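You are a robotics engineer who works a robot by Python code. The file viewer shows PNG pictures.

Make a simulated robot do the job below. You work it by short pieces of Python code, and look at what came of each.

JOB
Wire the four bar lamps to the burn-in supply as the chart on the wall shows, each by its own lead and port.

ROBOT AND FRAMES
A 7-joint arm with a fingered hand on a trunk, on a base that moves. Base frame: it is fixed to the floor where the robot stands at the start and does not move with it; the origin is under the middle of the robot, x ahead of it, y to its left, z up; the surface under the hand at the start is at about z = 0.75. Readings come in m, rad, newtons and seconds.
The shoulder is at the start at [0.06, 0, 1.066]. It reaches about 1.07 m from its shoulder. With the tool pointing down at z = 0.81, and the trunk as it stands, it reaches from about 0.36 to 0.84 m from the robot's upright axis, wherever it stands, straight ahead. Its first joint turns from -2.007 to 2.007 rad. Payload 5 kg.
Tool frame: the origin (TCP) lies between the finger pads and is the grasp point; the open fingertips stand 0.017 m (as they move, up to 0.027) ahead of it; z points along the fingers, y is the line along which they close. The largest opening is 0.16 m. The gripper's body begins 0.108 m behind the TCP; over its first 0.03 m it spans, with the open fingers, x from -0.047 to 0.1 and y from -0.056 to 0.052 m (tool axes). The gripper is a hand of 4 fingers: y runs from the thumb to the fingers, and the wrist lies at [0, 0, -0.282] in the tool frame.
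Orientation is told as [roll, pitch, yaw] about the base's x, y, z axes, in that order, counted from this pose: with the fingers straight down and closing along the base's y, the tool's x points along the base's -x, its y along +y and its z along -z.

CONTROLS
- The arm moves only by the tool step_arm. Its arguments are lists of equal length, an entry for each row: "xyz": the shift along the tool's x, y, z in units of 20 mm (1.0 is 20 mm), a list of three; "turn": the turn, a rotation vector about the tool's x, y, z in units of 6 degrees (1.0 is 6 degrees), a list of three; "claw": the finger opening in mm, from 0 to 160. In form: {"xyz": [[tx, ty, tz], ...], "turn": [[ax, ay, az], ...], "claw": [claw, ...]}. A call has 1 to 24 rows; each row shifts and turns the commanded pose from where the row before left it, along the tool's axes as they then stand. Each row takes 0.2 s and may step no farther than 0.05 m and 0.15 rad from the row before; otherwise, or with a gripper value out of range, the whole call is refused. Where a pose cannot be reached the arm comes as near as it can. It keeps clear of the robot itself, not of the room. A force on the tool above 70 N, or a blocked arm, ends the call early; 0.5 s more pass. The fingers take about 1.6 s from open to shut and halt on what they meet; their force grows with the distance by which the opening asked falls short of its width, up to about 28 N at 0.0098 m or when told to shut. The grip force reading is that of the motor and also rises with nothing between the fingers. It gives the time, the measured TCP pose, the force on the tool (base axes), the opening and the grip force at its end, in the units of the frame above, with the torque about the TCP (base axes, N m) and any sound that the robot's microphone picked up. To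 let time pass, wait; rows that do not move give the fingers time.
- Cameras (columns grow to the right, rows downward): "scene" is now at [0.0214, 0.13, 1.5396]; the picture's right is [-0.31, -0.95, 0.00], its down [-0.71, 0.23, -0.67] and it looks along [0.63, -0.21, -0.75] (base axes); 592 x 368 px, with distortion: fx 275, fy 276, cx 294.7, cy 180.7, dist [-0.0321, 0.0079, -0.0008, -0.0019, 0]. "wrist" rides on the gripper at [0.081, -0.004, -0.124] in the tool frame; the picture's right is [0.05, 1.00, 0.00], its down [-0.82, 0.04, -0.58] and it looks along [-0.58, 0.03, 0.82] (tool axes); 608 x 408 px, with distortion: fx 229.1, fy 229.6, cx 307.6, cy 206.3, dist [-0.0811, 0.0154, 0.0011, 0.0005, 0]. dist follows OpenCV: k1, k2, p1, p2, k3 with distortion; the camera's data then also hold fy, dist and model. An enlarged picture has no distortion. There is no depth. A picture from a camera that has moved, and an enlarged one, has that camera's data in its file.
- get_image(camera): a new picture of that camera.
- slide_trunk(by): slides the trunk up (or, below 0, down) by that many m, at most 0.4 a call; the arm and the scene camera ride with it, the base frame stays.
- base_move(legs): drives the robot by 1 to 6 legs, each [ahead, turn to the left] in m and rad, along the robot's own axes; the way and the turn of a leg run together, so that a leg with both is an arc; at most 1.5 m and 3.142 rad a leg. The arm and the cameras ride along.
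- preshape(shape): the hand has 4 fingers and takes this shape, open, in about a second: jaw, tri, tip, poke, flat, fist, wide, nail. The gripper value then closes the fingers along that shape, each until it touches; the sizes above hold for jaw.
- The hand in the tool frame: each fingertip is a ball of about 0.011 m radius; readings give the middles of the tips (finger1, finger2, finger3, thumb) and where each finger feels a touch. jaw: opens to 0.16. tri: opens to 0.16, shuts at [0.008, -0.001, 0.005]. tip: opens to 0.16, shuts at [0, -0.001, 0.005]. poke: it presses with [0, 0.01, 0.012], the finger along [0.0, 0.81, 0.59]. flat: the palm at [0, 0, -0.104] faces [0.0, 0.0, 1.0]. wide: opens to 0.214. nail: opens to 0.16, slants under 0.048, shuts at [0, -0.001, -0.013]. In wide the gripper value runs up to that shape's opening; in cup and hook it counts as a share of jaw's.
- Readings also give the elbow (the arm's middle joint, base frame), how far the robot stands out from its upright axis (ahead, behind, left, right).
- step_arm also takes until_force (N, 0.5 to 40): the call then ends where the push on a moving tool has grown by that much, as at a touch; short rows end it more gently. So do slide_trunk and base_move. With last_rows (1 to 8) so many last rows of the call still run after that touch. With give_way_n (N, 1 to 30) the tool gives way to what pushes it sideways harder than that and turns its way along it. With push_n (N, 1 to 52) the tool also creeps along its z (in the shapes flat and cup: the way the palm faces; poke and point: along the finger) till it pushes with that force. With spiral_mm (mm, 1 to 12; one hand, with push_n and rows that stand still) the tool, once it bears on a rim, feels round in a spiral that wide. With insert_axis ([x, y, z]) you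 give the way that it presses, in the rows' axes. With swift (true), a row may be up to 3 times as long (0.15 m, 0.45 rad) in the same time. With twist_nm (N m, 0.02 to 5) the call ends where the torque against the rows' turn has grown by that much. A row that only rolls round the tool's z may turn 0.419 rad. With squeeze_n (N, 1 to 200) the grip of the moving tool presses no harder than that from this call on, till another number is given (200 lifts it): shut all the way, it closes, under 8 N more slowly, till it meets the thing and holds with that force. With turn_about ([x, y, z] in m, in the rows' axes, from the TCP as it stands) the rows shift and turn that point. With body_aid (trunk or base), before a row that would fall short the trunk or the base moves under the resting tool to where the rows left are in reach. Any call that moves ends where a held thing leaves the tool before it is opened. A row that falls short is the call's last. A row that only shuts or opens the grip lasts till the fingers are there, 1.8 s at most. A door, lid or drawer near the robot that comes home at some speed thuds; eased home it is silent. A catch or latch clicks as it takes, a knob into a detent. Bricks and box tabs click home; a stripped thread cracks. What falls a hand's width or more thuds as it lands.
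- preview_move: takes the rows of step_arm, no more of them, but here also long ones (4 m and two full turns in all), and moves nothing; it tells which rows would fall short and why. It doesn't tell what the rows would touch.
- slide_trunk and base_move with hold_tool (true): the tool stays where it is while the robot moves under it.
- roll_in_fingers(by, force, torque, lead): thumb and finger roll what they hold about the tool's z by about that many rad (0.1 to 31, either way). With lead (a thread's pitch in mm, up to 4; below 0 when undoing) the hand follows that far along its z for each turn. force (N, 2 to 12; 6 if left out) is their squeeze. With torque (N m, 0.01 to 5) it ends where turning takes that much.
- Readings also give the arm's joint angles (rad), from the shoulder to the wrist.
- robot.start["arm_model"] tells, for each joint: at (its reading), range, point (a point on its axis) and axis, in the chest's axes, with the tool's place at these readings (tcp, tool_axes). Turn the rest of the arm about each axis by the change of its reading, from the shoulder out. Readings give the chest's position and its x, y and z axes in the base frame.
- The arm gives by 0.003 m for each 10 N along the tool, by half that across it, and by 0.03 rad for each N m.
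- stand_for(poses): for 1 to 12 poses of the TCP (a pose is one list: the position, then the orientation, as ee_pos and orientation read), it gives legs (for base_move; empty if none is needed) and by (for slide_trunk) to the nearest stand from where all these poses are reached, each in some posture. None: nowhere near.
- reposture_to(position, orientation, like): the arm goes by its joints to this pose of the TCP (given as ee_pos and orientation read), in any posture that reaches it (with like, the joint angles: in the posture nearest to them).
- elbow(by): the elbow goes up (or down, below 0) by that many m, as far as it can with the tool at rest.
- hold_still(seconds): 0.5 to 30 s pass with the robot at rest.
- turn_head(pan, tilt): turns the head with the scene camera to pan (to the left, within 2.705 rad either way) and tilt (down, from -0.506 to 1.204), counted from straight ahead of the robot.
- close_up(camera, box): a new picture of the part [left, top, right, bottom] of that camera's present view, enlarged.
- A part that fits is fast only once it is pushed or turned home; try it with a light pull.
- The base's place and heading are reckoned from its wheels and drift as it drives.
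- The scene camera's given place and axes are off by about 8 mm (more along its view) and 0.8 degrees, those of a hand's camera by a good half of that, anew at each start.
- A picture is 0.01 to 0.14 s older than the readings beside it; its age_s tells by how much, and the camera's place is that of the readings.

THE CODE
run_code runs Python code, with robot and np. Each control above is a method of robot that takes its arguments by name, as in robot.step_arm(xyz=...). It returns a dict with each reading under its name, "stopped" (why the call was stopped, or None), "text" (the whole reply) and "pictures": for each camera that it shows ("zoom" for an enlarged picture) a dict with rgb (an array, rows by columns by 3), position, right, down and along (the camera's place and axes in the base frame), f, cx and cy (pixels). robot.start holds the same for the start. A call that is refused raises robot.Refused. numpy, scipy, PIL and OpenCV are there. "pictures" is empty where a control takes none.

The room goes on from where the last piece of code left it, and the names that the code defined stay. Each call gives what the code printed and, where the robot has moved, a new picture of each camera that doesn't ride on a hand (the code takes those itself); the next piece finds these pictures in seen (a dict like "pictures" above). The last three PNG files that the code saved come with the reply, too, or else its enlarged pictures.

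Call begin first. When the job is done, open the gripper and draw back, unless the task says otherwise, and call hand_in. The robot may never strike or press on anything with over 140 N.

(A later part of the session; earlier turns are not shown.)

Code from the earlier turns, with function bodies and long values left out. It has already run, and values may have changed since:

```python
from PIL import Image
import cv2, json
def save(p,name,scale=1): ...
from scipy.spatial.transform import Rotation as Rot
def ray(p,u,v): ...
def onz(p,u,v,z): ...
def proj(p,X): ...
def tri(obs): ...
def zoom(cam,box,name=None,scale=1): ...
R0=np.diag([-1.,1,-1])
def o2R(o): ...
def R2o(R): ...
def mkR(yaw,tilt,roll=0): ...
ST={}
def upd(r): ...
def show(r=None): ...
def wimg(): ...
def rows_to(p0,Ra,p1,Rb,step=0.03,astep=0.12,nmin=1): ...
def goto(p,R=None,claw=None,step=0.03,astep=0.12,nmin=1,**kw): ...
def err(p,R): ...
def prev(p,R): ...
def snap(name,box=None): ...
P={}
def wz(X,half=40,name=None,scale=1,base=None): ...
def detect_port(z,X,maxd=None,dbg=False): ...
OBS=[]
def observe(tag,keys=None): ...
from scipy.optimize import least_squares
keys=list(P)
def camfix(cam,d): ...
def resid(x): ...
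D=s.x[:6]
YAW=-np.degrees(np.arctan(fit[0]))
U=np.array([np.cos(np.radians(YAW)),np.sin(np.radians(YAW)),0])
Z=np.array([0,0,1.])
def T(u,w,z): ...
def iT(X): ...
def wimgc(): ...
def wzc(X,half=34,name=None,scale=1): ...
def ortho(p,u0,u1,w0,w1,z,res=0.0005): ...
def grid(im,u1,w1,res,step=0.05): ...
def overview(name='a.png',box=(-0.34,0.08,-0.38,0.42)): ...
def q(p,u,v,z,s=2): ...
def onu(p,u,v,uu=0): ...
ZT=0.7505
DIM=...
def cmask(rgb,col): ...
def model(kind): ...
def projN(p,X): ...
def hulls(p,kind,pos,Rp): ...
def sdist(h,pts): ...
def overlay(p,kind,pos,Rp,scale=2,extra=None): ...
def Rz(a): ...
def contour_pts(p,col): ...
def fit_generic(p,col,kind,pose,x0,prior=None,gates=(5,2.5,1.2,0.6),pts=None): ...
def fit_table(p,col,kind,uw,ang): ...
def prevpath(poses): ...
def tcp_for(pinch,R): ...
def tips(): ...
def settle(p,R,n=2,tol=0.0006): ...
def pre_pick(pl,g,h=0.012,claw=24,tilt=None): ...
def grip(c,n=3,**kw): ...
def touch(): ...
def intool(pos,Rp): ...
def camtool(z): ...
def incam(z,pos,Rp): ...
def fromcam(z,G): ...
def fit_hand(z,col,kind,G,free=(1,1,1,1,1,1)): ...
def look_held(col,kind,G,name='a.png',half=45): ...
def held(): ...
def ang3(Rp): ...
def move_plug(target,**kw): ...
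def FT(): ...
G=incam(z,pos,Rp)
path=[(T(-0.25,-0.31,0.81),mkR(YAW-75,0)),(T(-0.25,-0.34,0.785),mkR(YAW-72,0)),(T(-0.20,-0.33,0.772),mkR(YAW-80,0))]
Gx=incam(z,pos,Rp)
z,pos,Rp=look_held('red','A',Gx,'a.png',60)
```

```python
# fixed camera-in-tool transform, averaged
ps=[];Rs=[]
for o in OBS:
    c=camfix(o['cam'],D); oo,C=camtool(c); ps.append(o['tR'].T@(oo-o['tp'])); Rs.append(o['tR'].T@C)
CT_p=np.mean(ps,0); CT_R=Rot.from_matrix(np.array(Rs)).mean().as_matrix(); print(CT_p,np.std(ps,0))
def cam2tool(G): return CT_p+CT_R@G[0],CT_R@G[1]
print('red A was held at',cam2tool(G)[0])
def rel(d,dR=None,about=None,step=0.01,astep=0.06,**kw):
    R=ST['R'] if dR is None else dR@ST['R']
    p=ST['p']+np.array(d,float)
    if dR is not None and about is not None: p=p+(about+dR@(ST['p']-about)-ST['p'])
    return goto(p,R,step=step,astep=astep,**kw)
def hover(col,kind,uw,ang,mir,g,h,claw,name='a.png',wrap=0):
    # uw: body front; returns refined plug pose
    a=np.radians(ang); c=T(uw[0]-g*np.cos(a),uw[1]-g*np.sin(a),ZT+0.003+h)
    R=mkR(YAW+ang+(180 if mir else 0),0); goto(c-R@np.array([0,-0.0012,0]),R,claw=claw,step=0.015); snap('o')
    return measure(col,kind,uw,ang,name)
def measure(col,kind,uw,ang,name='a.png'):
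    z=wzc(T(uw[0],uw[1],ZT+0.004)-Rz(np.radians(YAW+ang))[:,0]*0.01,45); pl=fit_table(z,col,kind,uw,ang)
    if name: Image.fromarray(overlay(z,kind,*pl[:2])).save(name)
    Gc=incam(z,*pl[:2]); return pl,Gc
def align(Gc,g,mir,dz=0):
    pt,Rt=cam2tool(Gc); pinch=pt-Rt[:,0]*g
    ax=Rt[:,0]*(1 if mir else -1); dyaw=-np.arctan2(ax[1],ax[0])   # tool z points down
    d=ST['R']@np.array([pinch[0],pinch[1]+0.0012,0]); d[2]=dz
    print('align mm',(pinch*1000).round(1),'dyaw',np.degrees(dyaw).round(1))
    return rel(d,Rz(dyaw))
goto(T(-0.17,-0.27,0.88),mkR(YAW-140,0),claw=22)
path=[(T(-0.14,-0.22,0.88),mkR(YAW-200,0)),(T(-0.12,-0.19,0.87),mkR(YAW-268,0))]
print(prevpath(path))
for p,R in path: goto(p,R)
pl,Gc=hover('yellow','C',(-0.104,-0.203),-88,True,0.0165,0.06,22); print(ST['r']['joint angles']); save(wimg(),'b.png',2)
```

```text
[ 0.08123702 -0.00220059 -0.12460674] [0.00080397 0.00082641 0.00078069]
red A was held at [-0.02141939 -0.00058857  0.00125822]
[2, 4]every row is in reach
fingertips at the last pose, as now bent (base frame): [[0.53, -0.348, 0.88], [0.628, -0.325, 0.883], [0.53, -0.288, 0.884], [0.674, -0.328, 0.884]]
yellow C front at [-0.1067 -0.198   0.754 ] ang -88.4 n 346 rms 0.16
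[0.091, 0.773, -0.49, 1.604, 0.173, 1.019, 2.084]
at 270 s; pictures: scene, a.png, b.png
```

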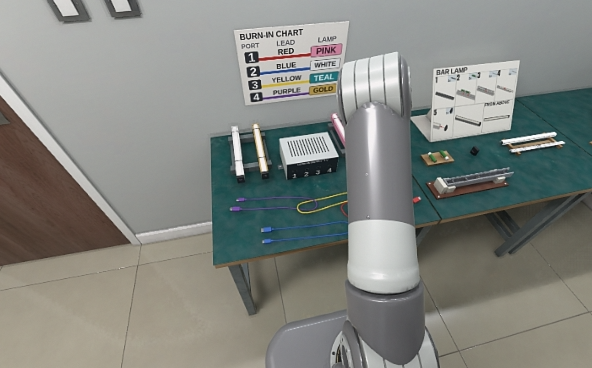

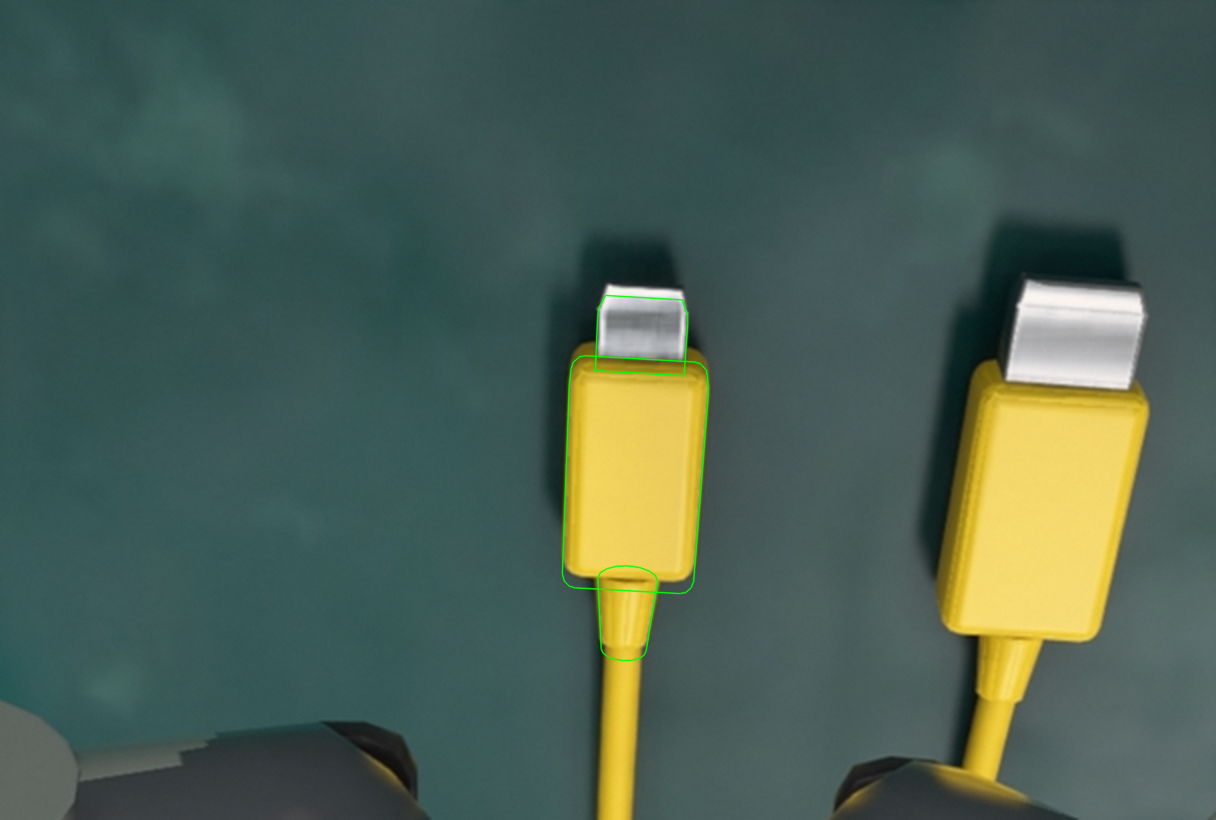

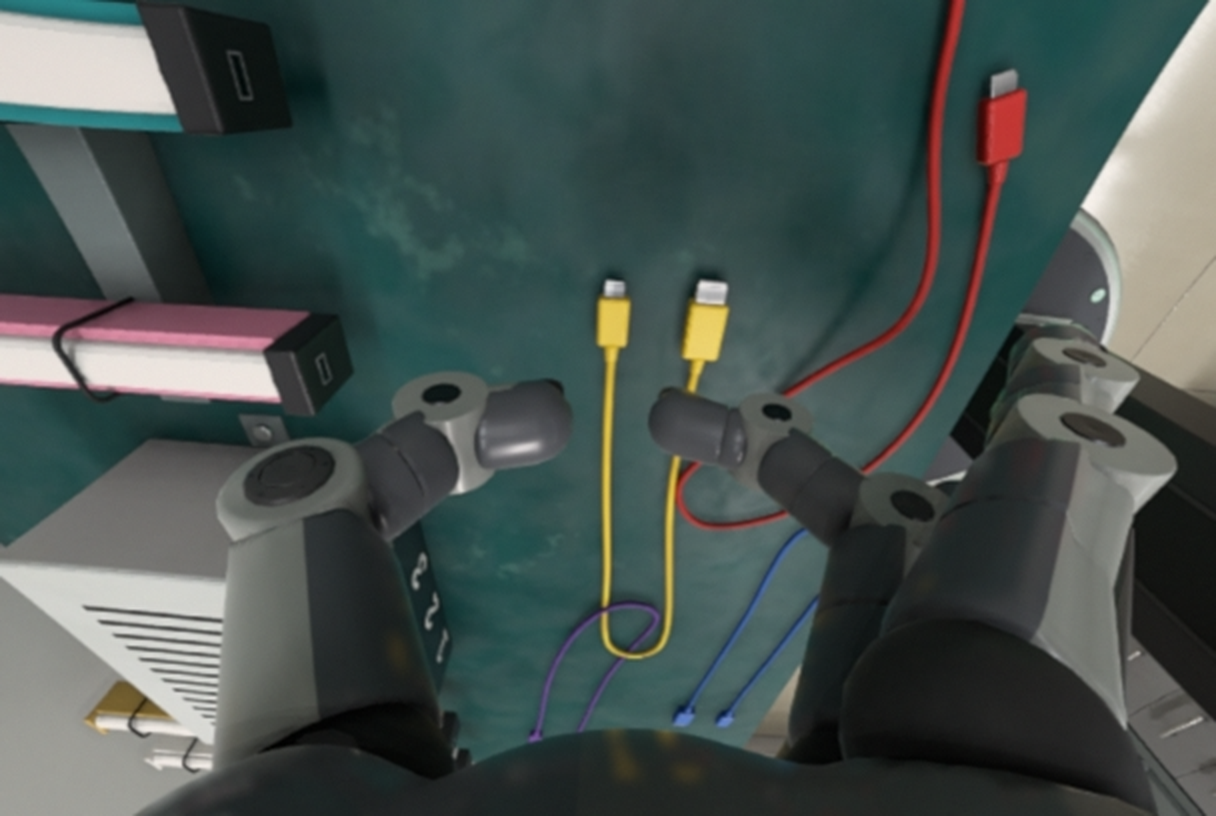

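```python
def mkM(yaw,tilt,spin): return Rz(np.radians(yaw))@Rot.from_euler('y',-np.radians(tilt)).as_matrix()@Rz(np.radians(spin))@R0
observe('e0',['pink','teal'])
views=[(T(-0.13,-0.12,0.86),mkM(YAW,0,-268)),(T(-0.11,0.04,0.87),mkM(YAW,10,-265)),(T(-0.10,0.03,0.87),mkM(YAW,35,-225)),(T(-0.07,0.0,0.86),mkM(YAW,45,-180)),(T(-0.07,-0.2,0.86),mkM(YAW,45,-180)),(T(-0.09,-0.22,0.87),mkM(YAW,35,-135)),(T(-0.11,-0.25,0.87),mkM(YAW,10,-90)),(T(-0.11,-0.05,0.87),mkM(YAW,10,-90))]
for i,(p,R) in enumerate(views):
    t=prevpath([(p,R)])
    if 'every' not in t: print('skip',i,t); continue
    goto(p,R,claw=60); observe('e%d'%(i+1)); print(ST['r']['joint angles'])
x0=np.r_[D,np.concatenate([P[k] for k in keys])]
s=least_squares(resid,x0,loss='soft_l1',f_scale=1.0,x_scale=0.001)
Dn=s.x[:6]; print(Dn[:3]*1000,np.degrees(Dn[3:])); rr=resid(s.x)[:-6].reshape(-1,2); print(rr.std(0))
for i,k in enumerate(keys): print(k,iT(s.x[6+3*i:9+3*i]).round(4))
for tag in dict.fromkeys(o['tag'] for o in OBS):
    m=[i for i,o in enumerate(OBS) if o['tag']==tag]; print(tag,rr[m].mean(0).round(2),rr[m].std(0).round(2))
save(wimg(),'b.png',1)
```

```text
e0 [('pink', np.float64(0.8)), ('teal', np.float64(0.9))]
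e1 [('p1', np.float64(1.0)), ('pink', np.float64(0.8))]
[-0.058, 0.602, -0.524, 1.765, 0.099, 1.023, 2.196]
e2 [('p1', np.float64(0.4)), ('p2', np.float64(0.1)), ('p3', np.float64(0.5))]
[-0.374, 0.469, -0.513, 1.958, 0.216, 0.733, 2.482]
e3 [('p1', np.float64(2.4)), ('p2', np.float64(2.7)), ('p3', np.float64(2.8)), ('p4', np.float64(3.2))]
[0.38, 0.326, 0.311, 2.306, 0.382, -0.105, 1.899]
e4 [('p1', np.float64(1.7)), ('p2', np.float64(2.0)), ('p3', np.float64(2.0)), ('p4', np.float64(2.3)), ('white', np.float64(1.6)), ('gold', np.float64(1.7)), ('pink', np.float64(2.9)), ('teal', np.float64(3.3))]
[0.396, 0.435, 0.236, 2.309, -0.059, -0.422, 1.632]
e5 [('p1', np.float64(3.5)), ('p2', np.float64(3.1)), ('p3', np.float64(3.0)), ('p4', np.float64(2.9)), ('pink', np.float64(2.1)), ('teal', np.float64(1.7))]
[1.175, 0.639, 0.661, 2.079, -0.923, -0.171, 1.873]
e6 [('pink', np.float64(2.9)), ('teal', np.float64(2.5))]
[1.506, 0.874, 1.133, 1.99, -1.312, 0.438, 0.99]
e7 [('pink', np.float64(3.5)), ('teal', np.float64(2.5))]
[1.316, 0.958, 1.14, 1.642, -1.274, 1.178, -0.255]
e8 [('p2', np.float64(1.8)), ('p3', np.float64(1.6)), ('p4', np.float64(1.2)), ('pink', np.float64(1.3))]
[1.145, 0.834, 1.225, 1.936, -1.307, 1.079, 0.244]
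[ 1.76796372  0.29378399 -0.80834158] [ 0.2800711  -0.13742421 -0.07915613]
[0.76400975 0.46140452]
p1 [-5.000e-04  6.870e-02  7.945e-01]
p2 [-1.000e-04  2.290e-02  7.943e-01]
p3 [ 0.     -0.0232  0.7944]
p4 [-3.00e-04 -6.92e-02  7.95e-01]
white [-0.0008  0.2692  0.7942]
gold [-5.000e-04  1.795e-01  7.943e-01]
pink [ 1.000e-04 -1.803e-01  7.947e-01]
teal [ 1.000e-04 -2.702e-01  7.950e-01]
v1 [0.62 0.33] [0.1 0.1]
c0 [0.32 0.16] [0.17 0.25]
c1 [ 1.44 -0.41] [0.13 0.05]
c2 [-0.06  0.38] [0.24 0.12]
c3 [-0.16 -0.23] [0.49 0.11]
c4 [-0.1   0.55] [0.27 0.09]
d0 [-0.9 -0.1] [0.25 0.18]
d1 [ 0.78 -0.23] [0.07 0.01]
d2 [-0.46 -0.27] [0.14 0.07]
d3 [ 0.31 -0.13] [0.72 0.08]
d4 [ 0.5  -0.85] [0.25 0.35]
d5 [-0.86 -0.29] [0.31 0.07]
d6 [ 1.03 -0.26] [0.18 0.11]
d7 [-0.57  0.51] [0.09 0.33]
e0 [-0.56 -0.41] [0.28 0.34]
e1 [0.04 0.59] [0.09 0.29]
e2 [0.09 0.77] [0.07 0.03]
e3 [-0.13 -0.95] [0.14 0.05]
e4 [0.8  0.28] [0.5  0.15]
e5 [-1.52 -0.21] [0.33 0.1 ]
e6 [ 0.09 -0.36] [0.02 0.09]
e7 [ 0.21 -0.29] [0.02 0.16]
e8 [-0.61  0.57] [0.12 0.05]
at 288 s; pictures: scene, b.png
```

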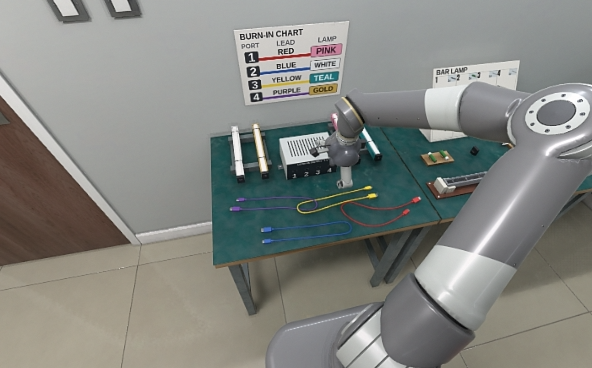

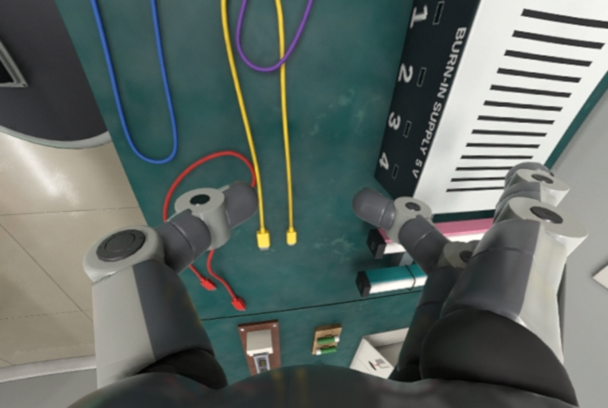

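```python
D=Dn.copy(); ZT=0.7497; ZP=0.7945
for k,w in dict(p1=0.069,p2=0.023,p3=-0.023,p4=-0.069,white=0.27,gold=0.18,pink=-0.18,teal=-0.27).items(): P[k]=T(-0.0002,w-0.0002,ZP)
ps=[];Rs=[]
for o in OBS:
    c=camfix(o['cam'],D); oo,C=camtool(c); ps.append(o['tR'].T@(oo-o['tp'])); Rs.append(o['tR'].T@C)
CT_p=np.mean(ps,0); CT_R=Rot.from_matrix(np.array(Rs)).mean().as_matrix()
def fit_generic(p,col,kind,pose,x0,prior=None,gates=(5,2.5,1.2,0.6),pts=None):
    pts=contour_pts(p,col) if pts is None else pts; x=np.array(x0,float)
    def dd(x,pts):
        pos,Rp=pose(x); hb,hc,hn=hulls(p,kind,pos,Rp); mm=p['f']/((pos-p['position'])@p['along'])/1000
        front=(p['position']-pos)@Rp[:,0]>0
        return (np.minimum(sdist(hb,pts),sdist(hc,pts))+0.5)/mm, (sdist(hn,pts)/mm>0.25)|(not front)
    for g in list(gates)+[gates[-1]]:
        e,ok=dd(x,pts); sel=pts[(np.abs(e)<g)&ok]; sel=sel[::2] if g>1 else sel
        f=lambda x: np.r_[dd(x,sel)[0],(x-np.array(x0))*(prior if prior is not None else 1e-3)]
        x=least_squares(f,x,loss='cauchy',f_scale=g/3,max_nfev=30).x
    e,ok=dd(x,pts); e=e[(np.abs(e)<0.6)&ok]
    return x,len(e),float(e.std())
path=[(T(-0.13,-0.12,0.88),mkR(YAW-180,0)),(T(-0.12,-0.19,0.87),mkR(YAW-268,0))]
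print(prevpath(path))
for p,R in path: goto(p,R,claw=20)
pl,Gc=hover('yellow','C',(-0.1065,-0.1995),-88.4,True,0.017,0.03,20); print(ST['r']['joint angles'])
align(Gc,0.017,True,-0.015); snap('o')
pl,Gc=measure('yellow','C',iT(pl[0]),pl[2],'b.png'); print(cam2tool(Gc)[0]); show(); print(touch())
zoom('scene',[300,140,450,250],'c.png',2)
```

```text
[3, 6]every row is in reach
fingertips at the last pose, as now bent (base frame): [[0.523, -0.353, 0.882], [0.609, -0.328, 0.869], [0.527, -0.293, 0.882], [0.691, -0.334, 0.871]]
yellow C front at [-0.1055 -0.1996  0.7532] ang -88.7 n 384 rms 0.13
[0.902, 0.873, 0.67, 1.621, -0.941, 1.037, 2.859]
align mm [ 1.7 -3.6 30.4] dyaw -0.5
yellow C front at [-0.1063 -0.2004  0.7532] ang -88.5 n 409 rms 0.14
[ 0.01845376 -0.00157015  0.01343299]
t 298.4 p [0.6628, -0.3194, 0.7676] o [ 0.1  0.  85.3] F [0.8, -0.2, 0.3] T [-0.01, 0.0, 0.02] w 0.0203 gf 0.1 stop None
[]
at 298 s; pictures: scene, a.png, b.png, c.png
```

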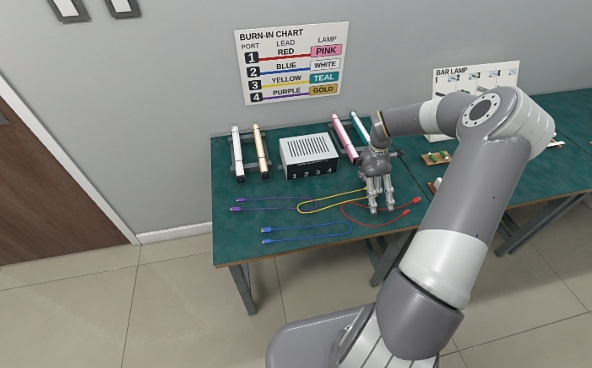

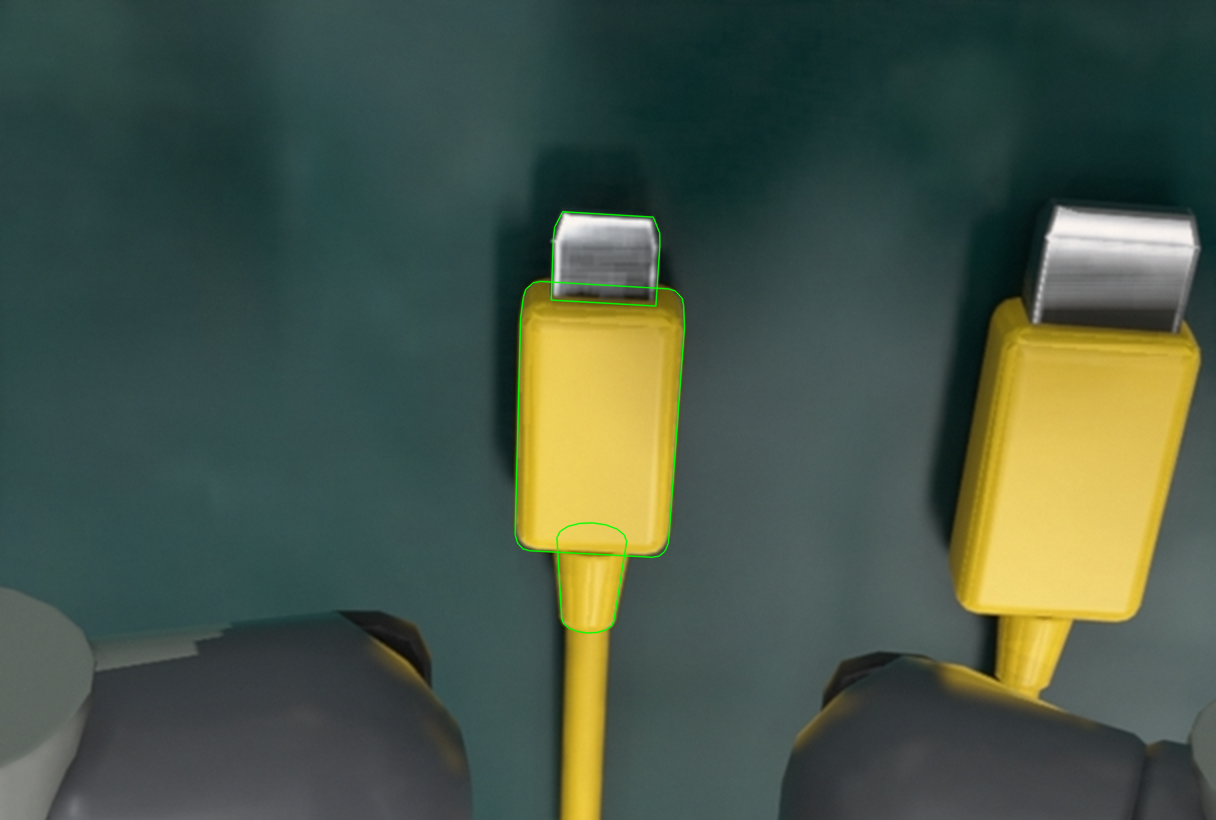

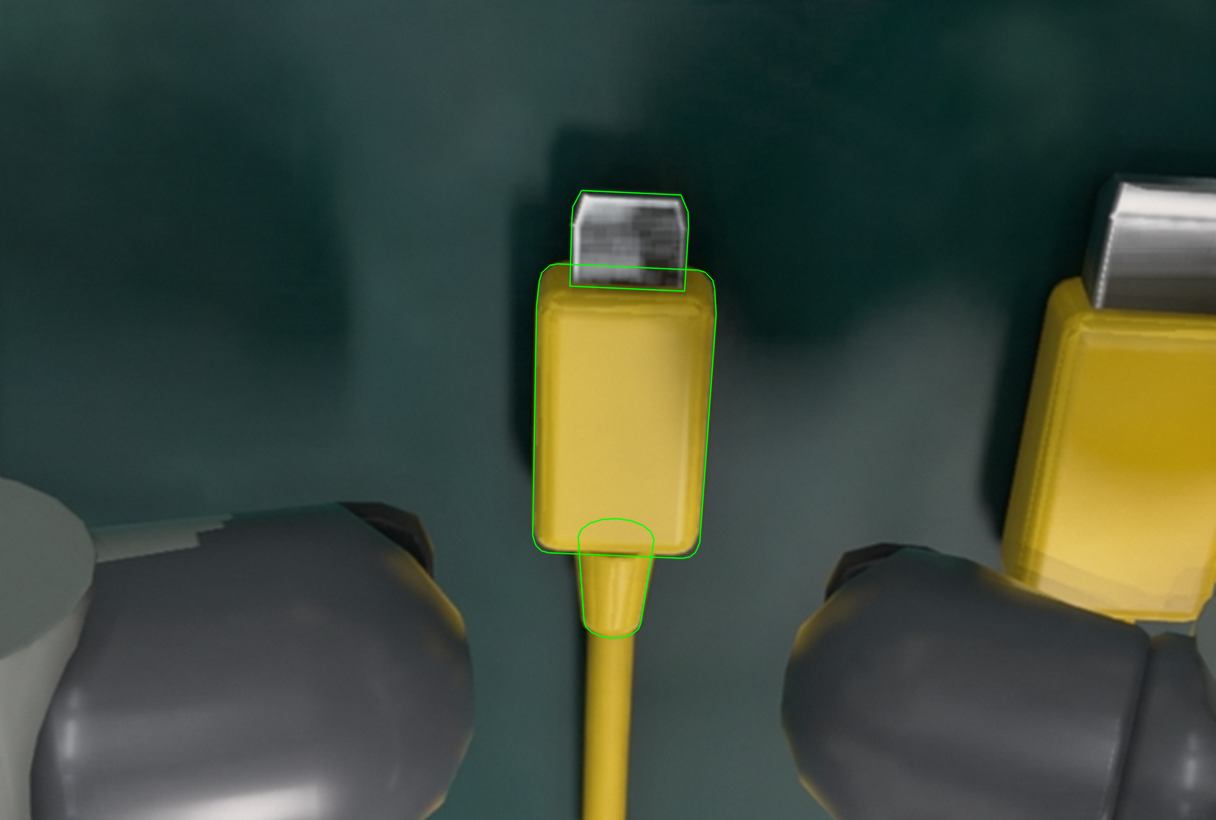

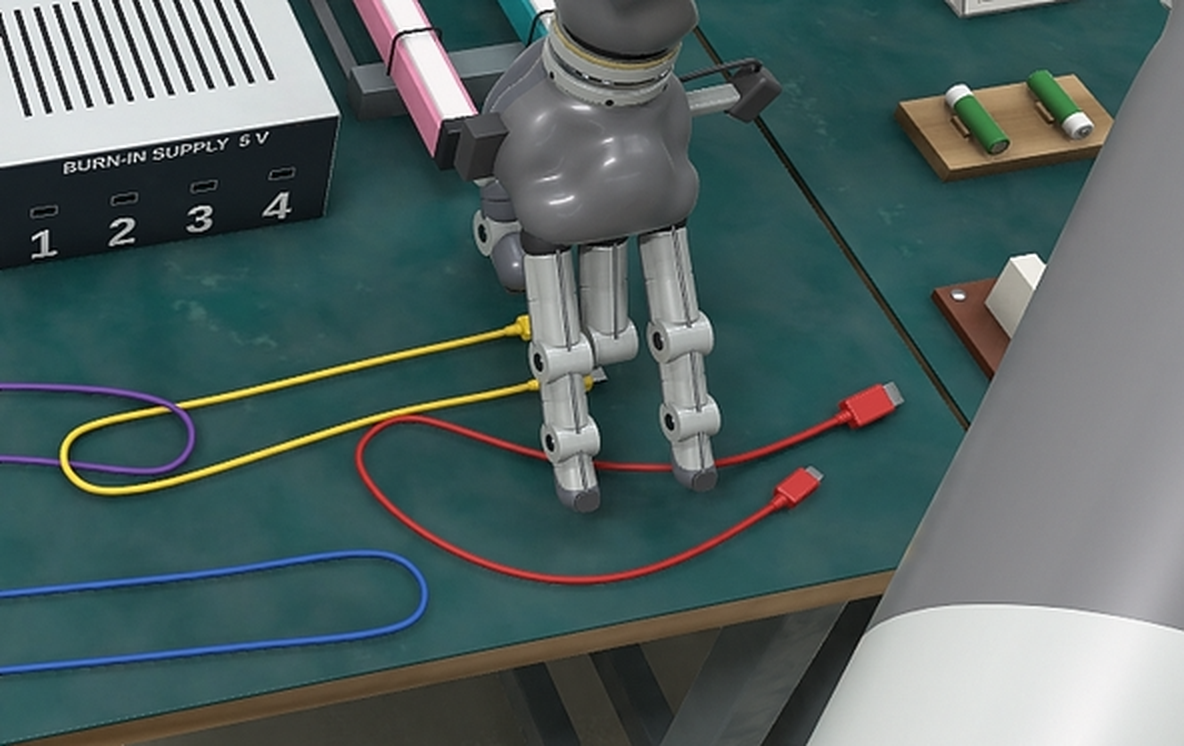

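```python
def pick(col,kind,pl,Gc,g,mir,sq=2.5,claw=None):
    align(Gc,g,mir); 
    if claw: grip(claw,2)
    r=rel(-Z*(ST['p'][2]-ZT+0.003),step=0.001,until_force=2.5); show(); print(touch())
    r=grip(0,6,squeeze_n=sq,push_n=3); show(); print(r['fingertips'],touch())
    pl,Gc=measure(col,kind,iT(pl[0]),pl[2],'a.png'); print('in tool',(cam2tool(Gc)[0]*1000).round(1))
    return Gc
G=pick('yellow','C',pl,Gc,0.015,True,claw=17)
rel(Z*0.024,step=0.008); snap('o'); show(); print(touch())
z,pos,Rp=look_held('yellow','C',G,'b.png'); print(iT(pos),ang3(Rp))
zoom('scene',[300,140,450,250],'c.png',2)
```

```text
align mm [ 3.5 -1.5 13.4] dyaw 0.2
STOP stopped in row 17: the force on the tool changed by as much as was asked; the commanded pose now lies on the row's line, as far along as the tool got
t 303.9 p [0.6628, -0.3251, 0.7542] o [ 0.2  0.  85.3] F [1.4, 0.6, 0.3] T [-0.01, 0.0, -0.03] w 0.0181 gf 0.1 stop stopped in row 17: the force on the tool changed by as much as was asked; the commanded pose now lies on the row's line, as far along as the tool got
['touch: [-, [-0.0002, 0.0309, -0.0047], -, -]']
t 306.6 p [0.6628, -0.3236, 0.7538] o [ 0.2  0.  85.3] F [0.8, 0.5, 1.4] T [0.02, 0.05, -0.02] w 0.0043 gf 2.5 stop None
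[[0.0297, 0.1147, -0.0052], [-0.0001, 0.0124, -0.0109], [-0.0296, 0.1135, -0.0059], [-0.0002, -0.0155, -0.0143]] ['touch: [-, [-0.0003, 0.0053, -0.0022], -, [0.0005, -0.0079, -0.0022]]']
yellow C front at [-0.1054 -0.1994  0.7532] ang -88.2 n 314 rms 0.2
in tool [13.8 -1.2  0.7]
t 308.3 p [0.6629, -0.3245, 0.7757] o [ 0.1  0.  85.3] F [0.5, 0.4, -0.5] T [0.01, 0.01, 0.03] w 0.0041 gf 2.2 stop None
['touch: [-, [0.0009, 0.0048, -0.0014], -, [-0.0006, -0.0077, -0.0028]]']
shift [ 0.32  0.04  0.92  0.55  4.33 -0.02] 318 0.19
[-0.10505693 -0.19925826  0.77519988] [  0.8   4.4 -88.1]
at 308 s; pictures: scene, a.png, b.png, c.png
```

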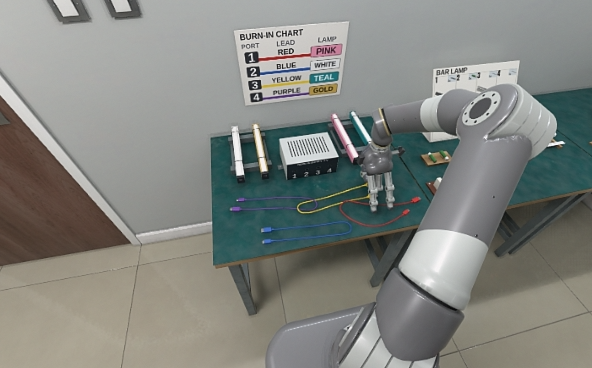

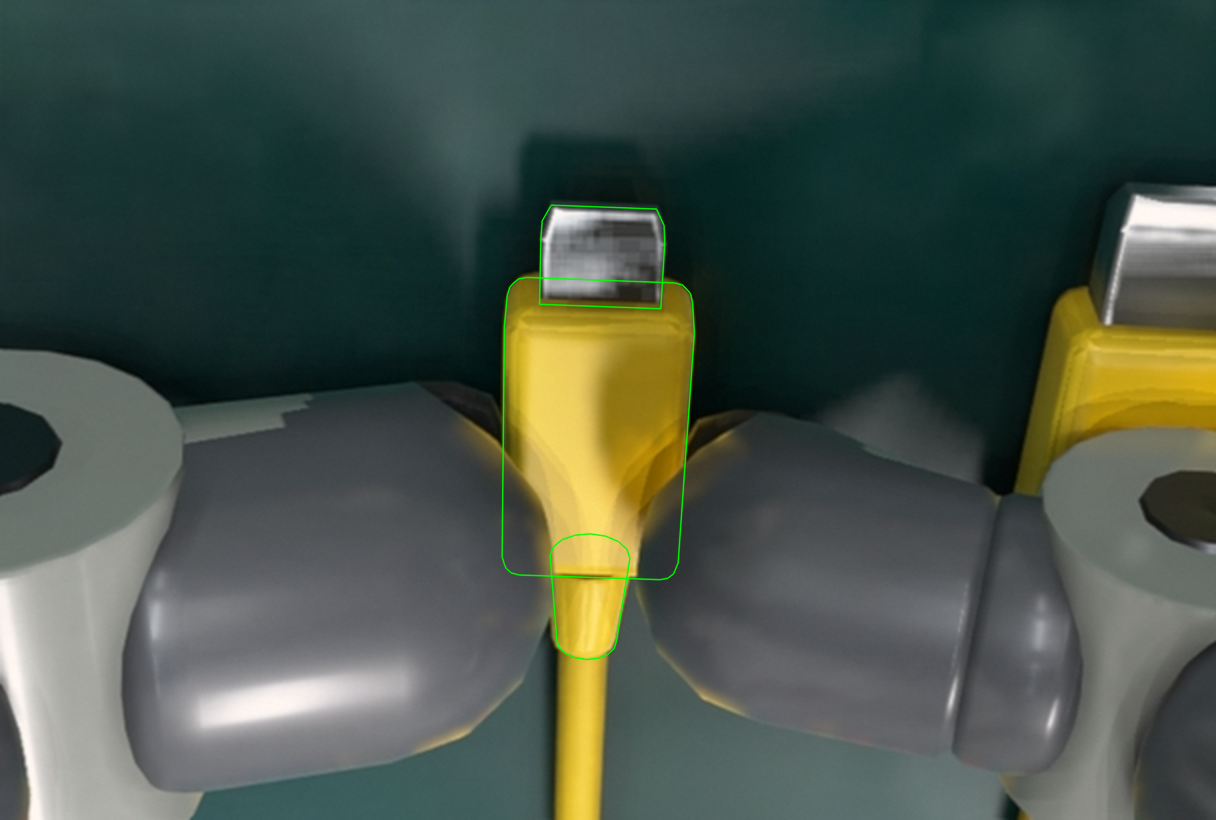

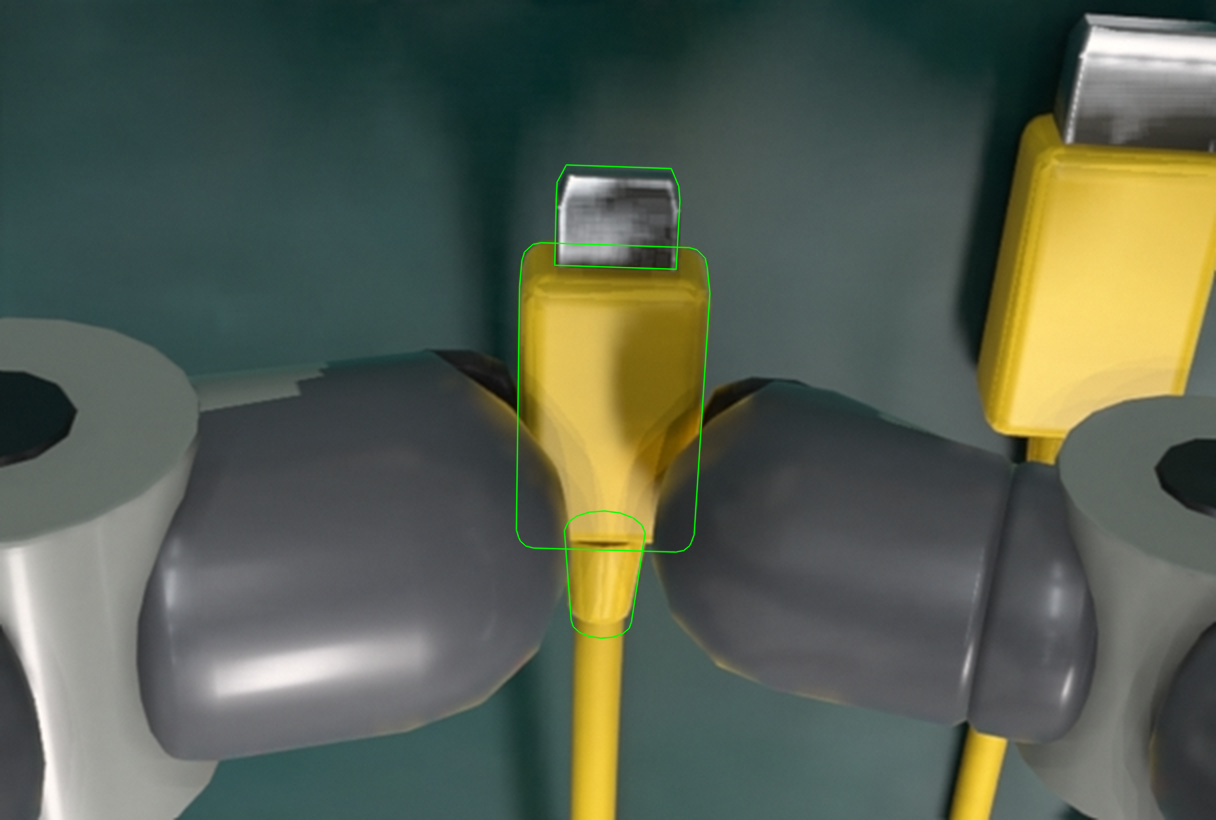

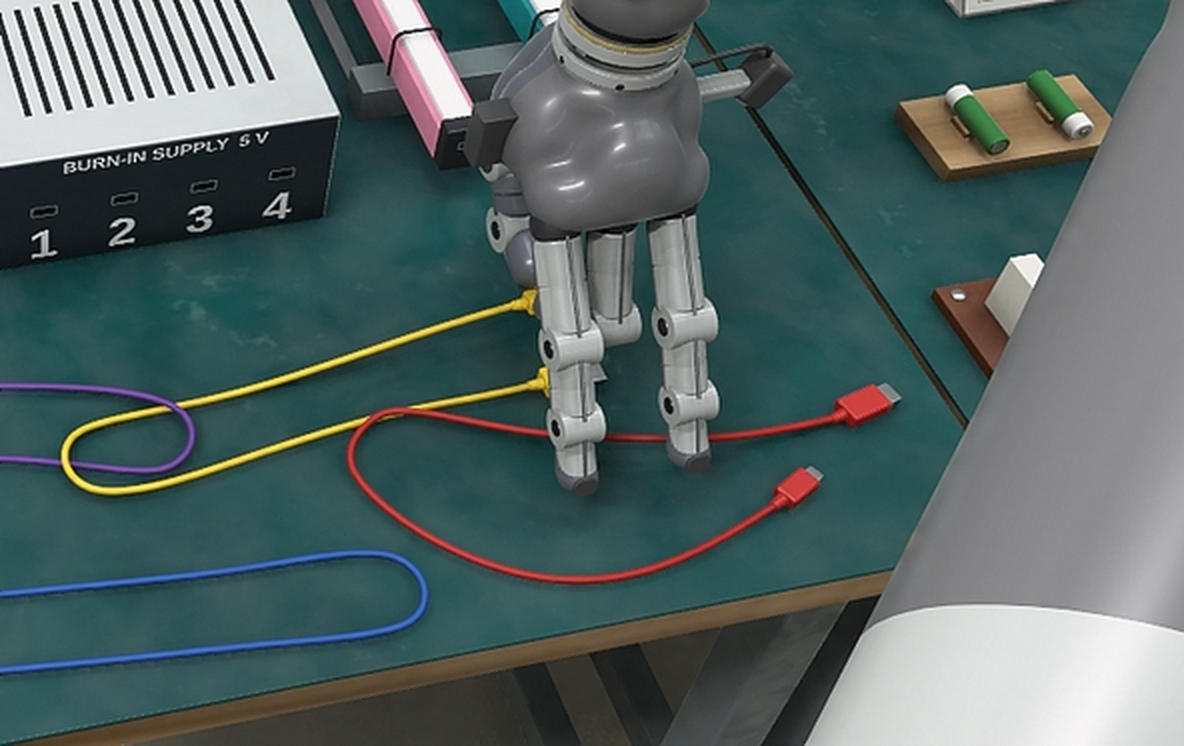

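```python
from scipy.ndimage import map_coordinates, gaussian_filter1d
HB=[304-56.6,207-38,304+56.6,207+38]
def hzoom(): return camfix(zoom('wrist',HB),D)
def samples(z,kind,pos,Rp):
    ms=model(kind); hs=hulls(z,kind,pos,Rp); Xs=[];Ns=[];ids=[]
    for j,(m,h) in enumerate(zip(ms,hs)):
        v=h.vertices
        for a,b in zip(v,np.roll(v,-1)):
            L=np.linalg.norm(m[a]-m[b]); e=h.points[b]-h.points[a]
            if np.linalg.norm(e)<1e-6: continue
            n=np.array([e[1],-e[0]])/np.linalg.norm(e)
            if n@(h.points[a]-h.points.mean(0))<0: n=-n
            k=int(L/0.0004+0.5)
            for t in (np.arange(k)+.5)/max(k,1): Xs.append(m[a]*(1-t)+m[b]*t); Ns.append(n); ids.append(j)
    Xs=np.array(Xs);Ns=np.array(Ns);ids=np.array(ids); uv=projN(z,Xs@Rp.T+pos); keep=np.ones(len(Xs),bool)
    front=(z['position']-pos)@Rp[:,0]>0
    for j,h in enumerate(hs):
        ins=(sdist(h,uv)<3)&(ids!=j)
        if front and j==1: ins&=~((ids==0)&(Xs[:,0]<-DIM[kind]['L']+0.001))
        keep&=~ins
    o,C=camtool(z); ft=np.array(ST['r']['fingertips'])
    for c,rad in((ft[1]*[0,1,1],0.0118),(ft[3]*[0,1,1],0.0138)):
        cc=CT_R.T@(c-CT_p); cu=np.array([z['f']*cc[0]/cc[2]+z['cx'],z['f']*cc[1]/cc[2]+z['cy']])
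        keep&=np.linalg.norm(uv-cu,axis=1)>z['f']*rad/cc[2]
    return Xs[keep],Ns[keep],ids[keep]
def search(z,uv,N,w=6):
    lab=cv2.cvtColor(z['rgb'],cv2.COLOR_RGB2LAB).astype(np.float32); t=np.arange(-w,w+.01,.25)
    pp=uv[:,None]+N[:,None]*t[None,:,None]
    pr=np.stack([map_coordinates(lab[...,c],[pp[...,1],pp[...,0]],order=1,mode='nearest') for c in range(3)],-1)
    g=np.linalg.norm(gaussian_filter1d(pr,3,axis=1,order=1)*4*[1,1.5,1.5],axis=2)
    i=(g*np.exp(-(t/w)**2*0.7)).argmax(1); return t[i],g[np.arange(len(i)),i]
def set_ref(kind,G):
    z=hzoom(); pos,Rp=fromcam(z,G); X,N,ids=samples(z,kind,pos,Rp); d,g=search(z,projN(z,X@Rp.T+pos),N,4)
    k=g>5; return dict(kind=kind,G0=G,G=G,X=X[k],N=N[k],d=d[k],ids=ids[k],z=z)
def track(ref,name='a.png'):
    z=hzoom(); pos0,Rp0=fromcam(z,ref['G0']); piv=(ref['G0'][1].T@(CT_R.T@(np.zeros(3)-CT_p)-ref['G0'][0]))*[1,0,0]
    def pose(x):
        Rp=Rp0@Rot.from_rotvec(np.radians(x[3:6])).as_matrix(); return pos0+Rp0@piv+Rp0@x[:3]/1000-Rp@piv,Rp
    x=ref.get('x',np.zeros(6)).copy(); X,N=ref['X'],ref['N']
    for w in (12,7,4,3):
        pos,Rp=pose(x); uv=projN(z,X@Rp.T+pos)+N*ref['d'][:,None]; d,g=search(z,uv,N,w); k=g>4; tgt=uv+N*d[:,None]
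        def f(x):
            pos,Rp=pose(x); return np.r_[(((projN(z,X@Rp.T+pos)+N*ref['d'][:,None]-tgt)*N).sum(1))[k],x*np.array([1,.3,2.5,.6,.5,.1])]
        x=least_squares(f,x,loss='soft_l1',f_scale=0.6).x
    e=f(x)[:-6]; pos,Rp=pose(x); ref['x']=x; ref['G']=incam(z,pos,Rp)
    print('slip',x.round(2),'n',k.sum(),'mad px',np.median(np.abs(e)).round(2),'| plug',iT(pos).round(4),ang3(Rp))
    if name:
        im=overlay(z,ref['kind'],pos,Rp)
        for p_ in tgt[k]: cv2.circle(im,tuple(np.round((p_+.5)*2-.5).astype(int)),1,(255,0,255),-1)
        Image.fromarray(im).save(name)
    return pos,Rp
REF=set_ref('C',G); print(len(REF['X'])); track(REF,'a.png')
rel(Z*0.03); grip(0,4,squeeze_n=14); snap('o'); show(); track(REF,'b.png')
```

```text
150
slip [-0.08  0.01 -0.12 -0.17 -0.02 -0.06] n 150 mad px 0.02 | plug [-0.1051 -0.1989  0.7754] [  0.    0.  -88.2]
t 311.0 p [0.6618, -0.3257, 0.8063] o [ 0.1 -0.1 85.8] F [-0.6, 0.1, 0.2] T [-0.01, -0.02, -0.01] w 0.0019 gf 13.9 stop None
slip [-0.3   0.42 -0.98 -1.33  0.25  0.01] n 150 mad px 0.11 | plug [-0.1048 -0.2002  0.8045] [ -1.3   0.2 -87.7]
at 311 s; pictures: scene, a.png, b.png
```

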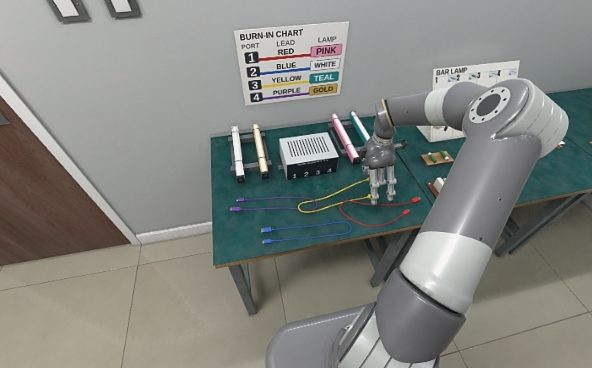

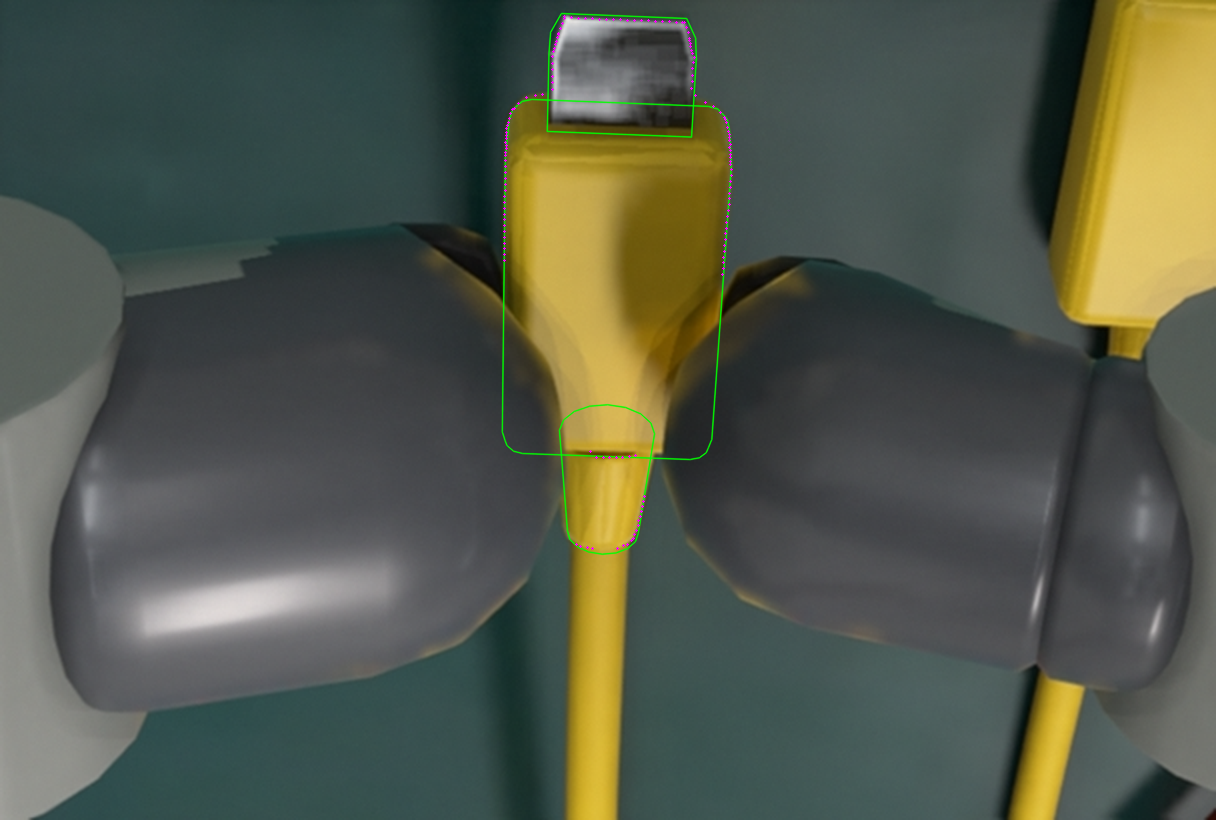

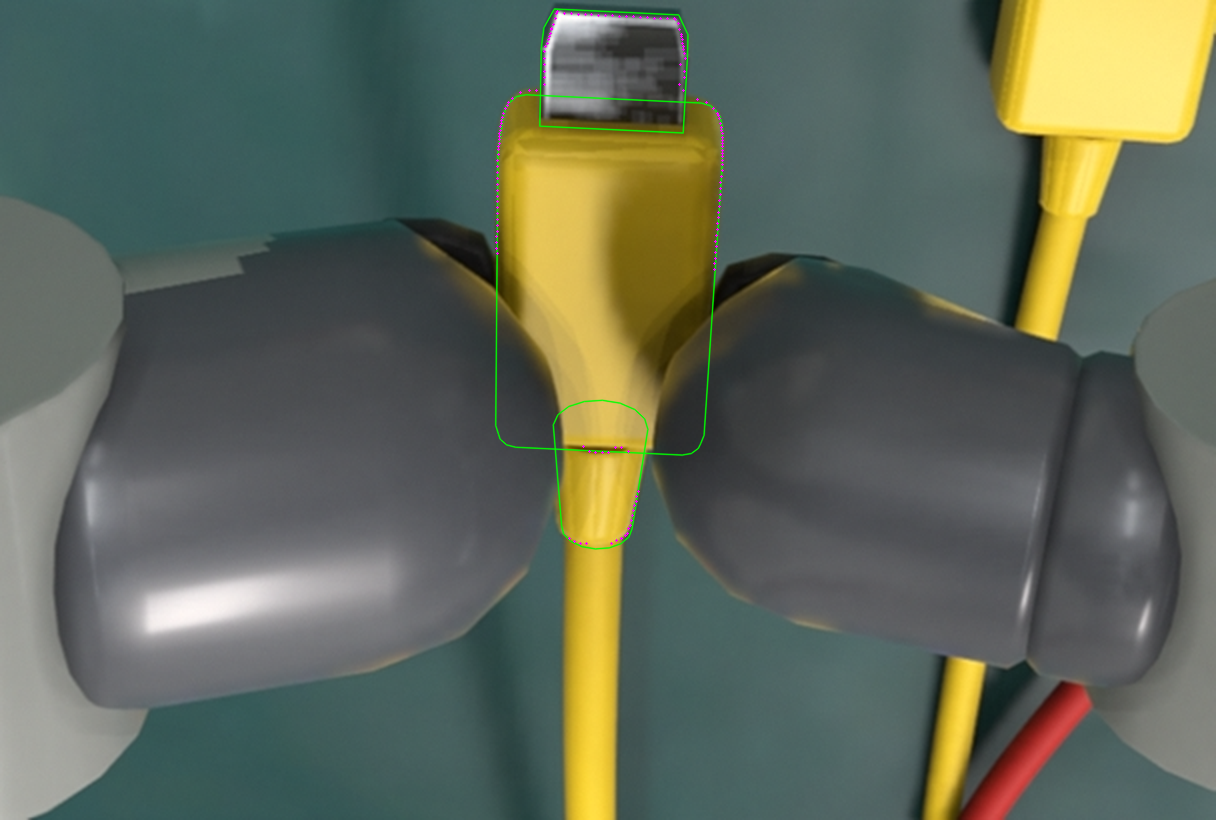

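```python
HB=[304-56.6,196-38,304+56.6,196+38]
def plug_goal(ref,pos,Rp=np.eye(3),level=True):
    pt,Rt=cam2tool(ref['G']); Rw=Rz(np.radians(YAW))@Rp; R=Rw@Rt.T; return pos-R@pt,R
p,R=plug_goal(REF,T(-0.04,-0.27,ZP+0.002))
mid=(T(-0.085,-0.24,0.815),mkR(YAW-225,0)); print(prevpath([mid,(p,R),(p+U*0.04,R)]))
goto(*mid,step=0.008,astep=0.06); goto(p,R,step=0.008,astep=0.06); snap('o'); show(); print(ST['r']['joint angles'],touch())
track(REF,None); save(wimg(),'a.png',2)
zoom('scene',[210,120,450,260],'b.png',2)
zoom('scene',[350,130,420,185],'c.png',2)
```

```text
[2, 4, 5]every row is in reach
fingertips at the last pose, as now bent (base frame): [[0.766, -0.519, 0.792], [0.746, -0.43, 0.809], [0.706, -0.513, 0.793], [0.749, -0.402, 0.811]]
t 318.1 p [0.707, -0.416, 0.7973] o [ -1.3   0.2 173.7] F [0.3, -0.3, 0.3] T [0.03, 0.01, 0.0] w 0.0021 gf 14.5 stop None
[0.953, 1.107, 0.815, 1.197, -1.15, 1.356, 1.066] ['touch: [-, [-0.0006, 0.0041, -0.0003], -, [-0.0005, -0.0087, -0.0011]]']
slip [ 0.19  0.47  0.06 -2.18 -2.16 -0.04] n 148 mad px 0.27 | plug [-0.0402 -0.2722  0.7984] [-0.7 -2.3 -0. ]
at 318 s; pictures: scene, a.png, b.png, c.png
```

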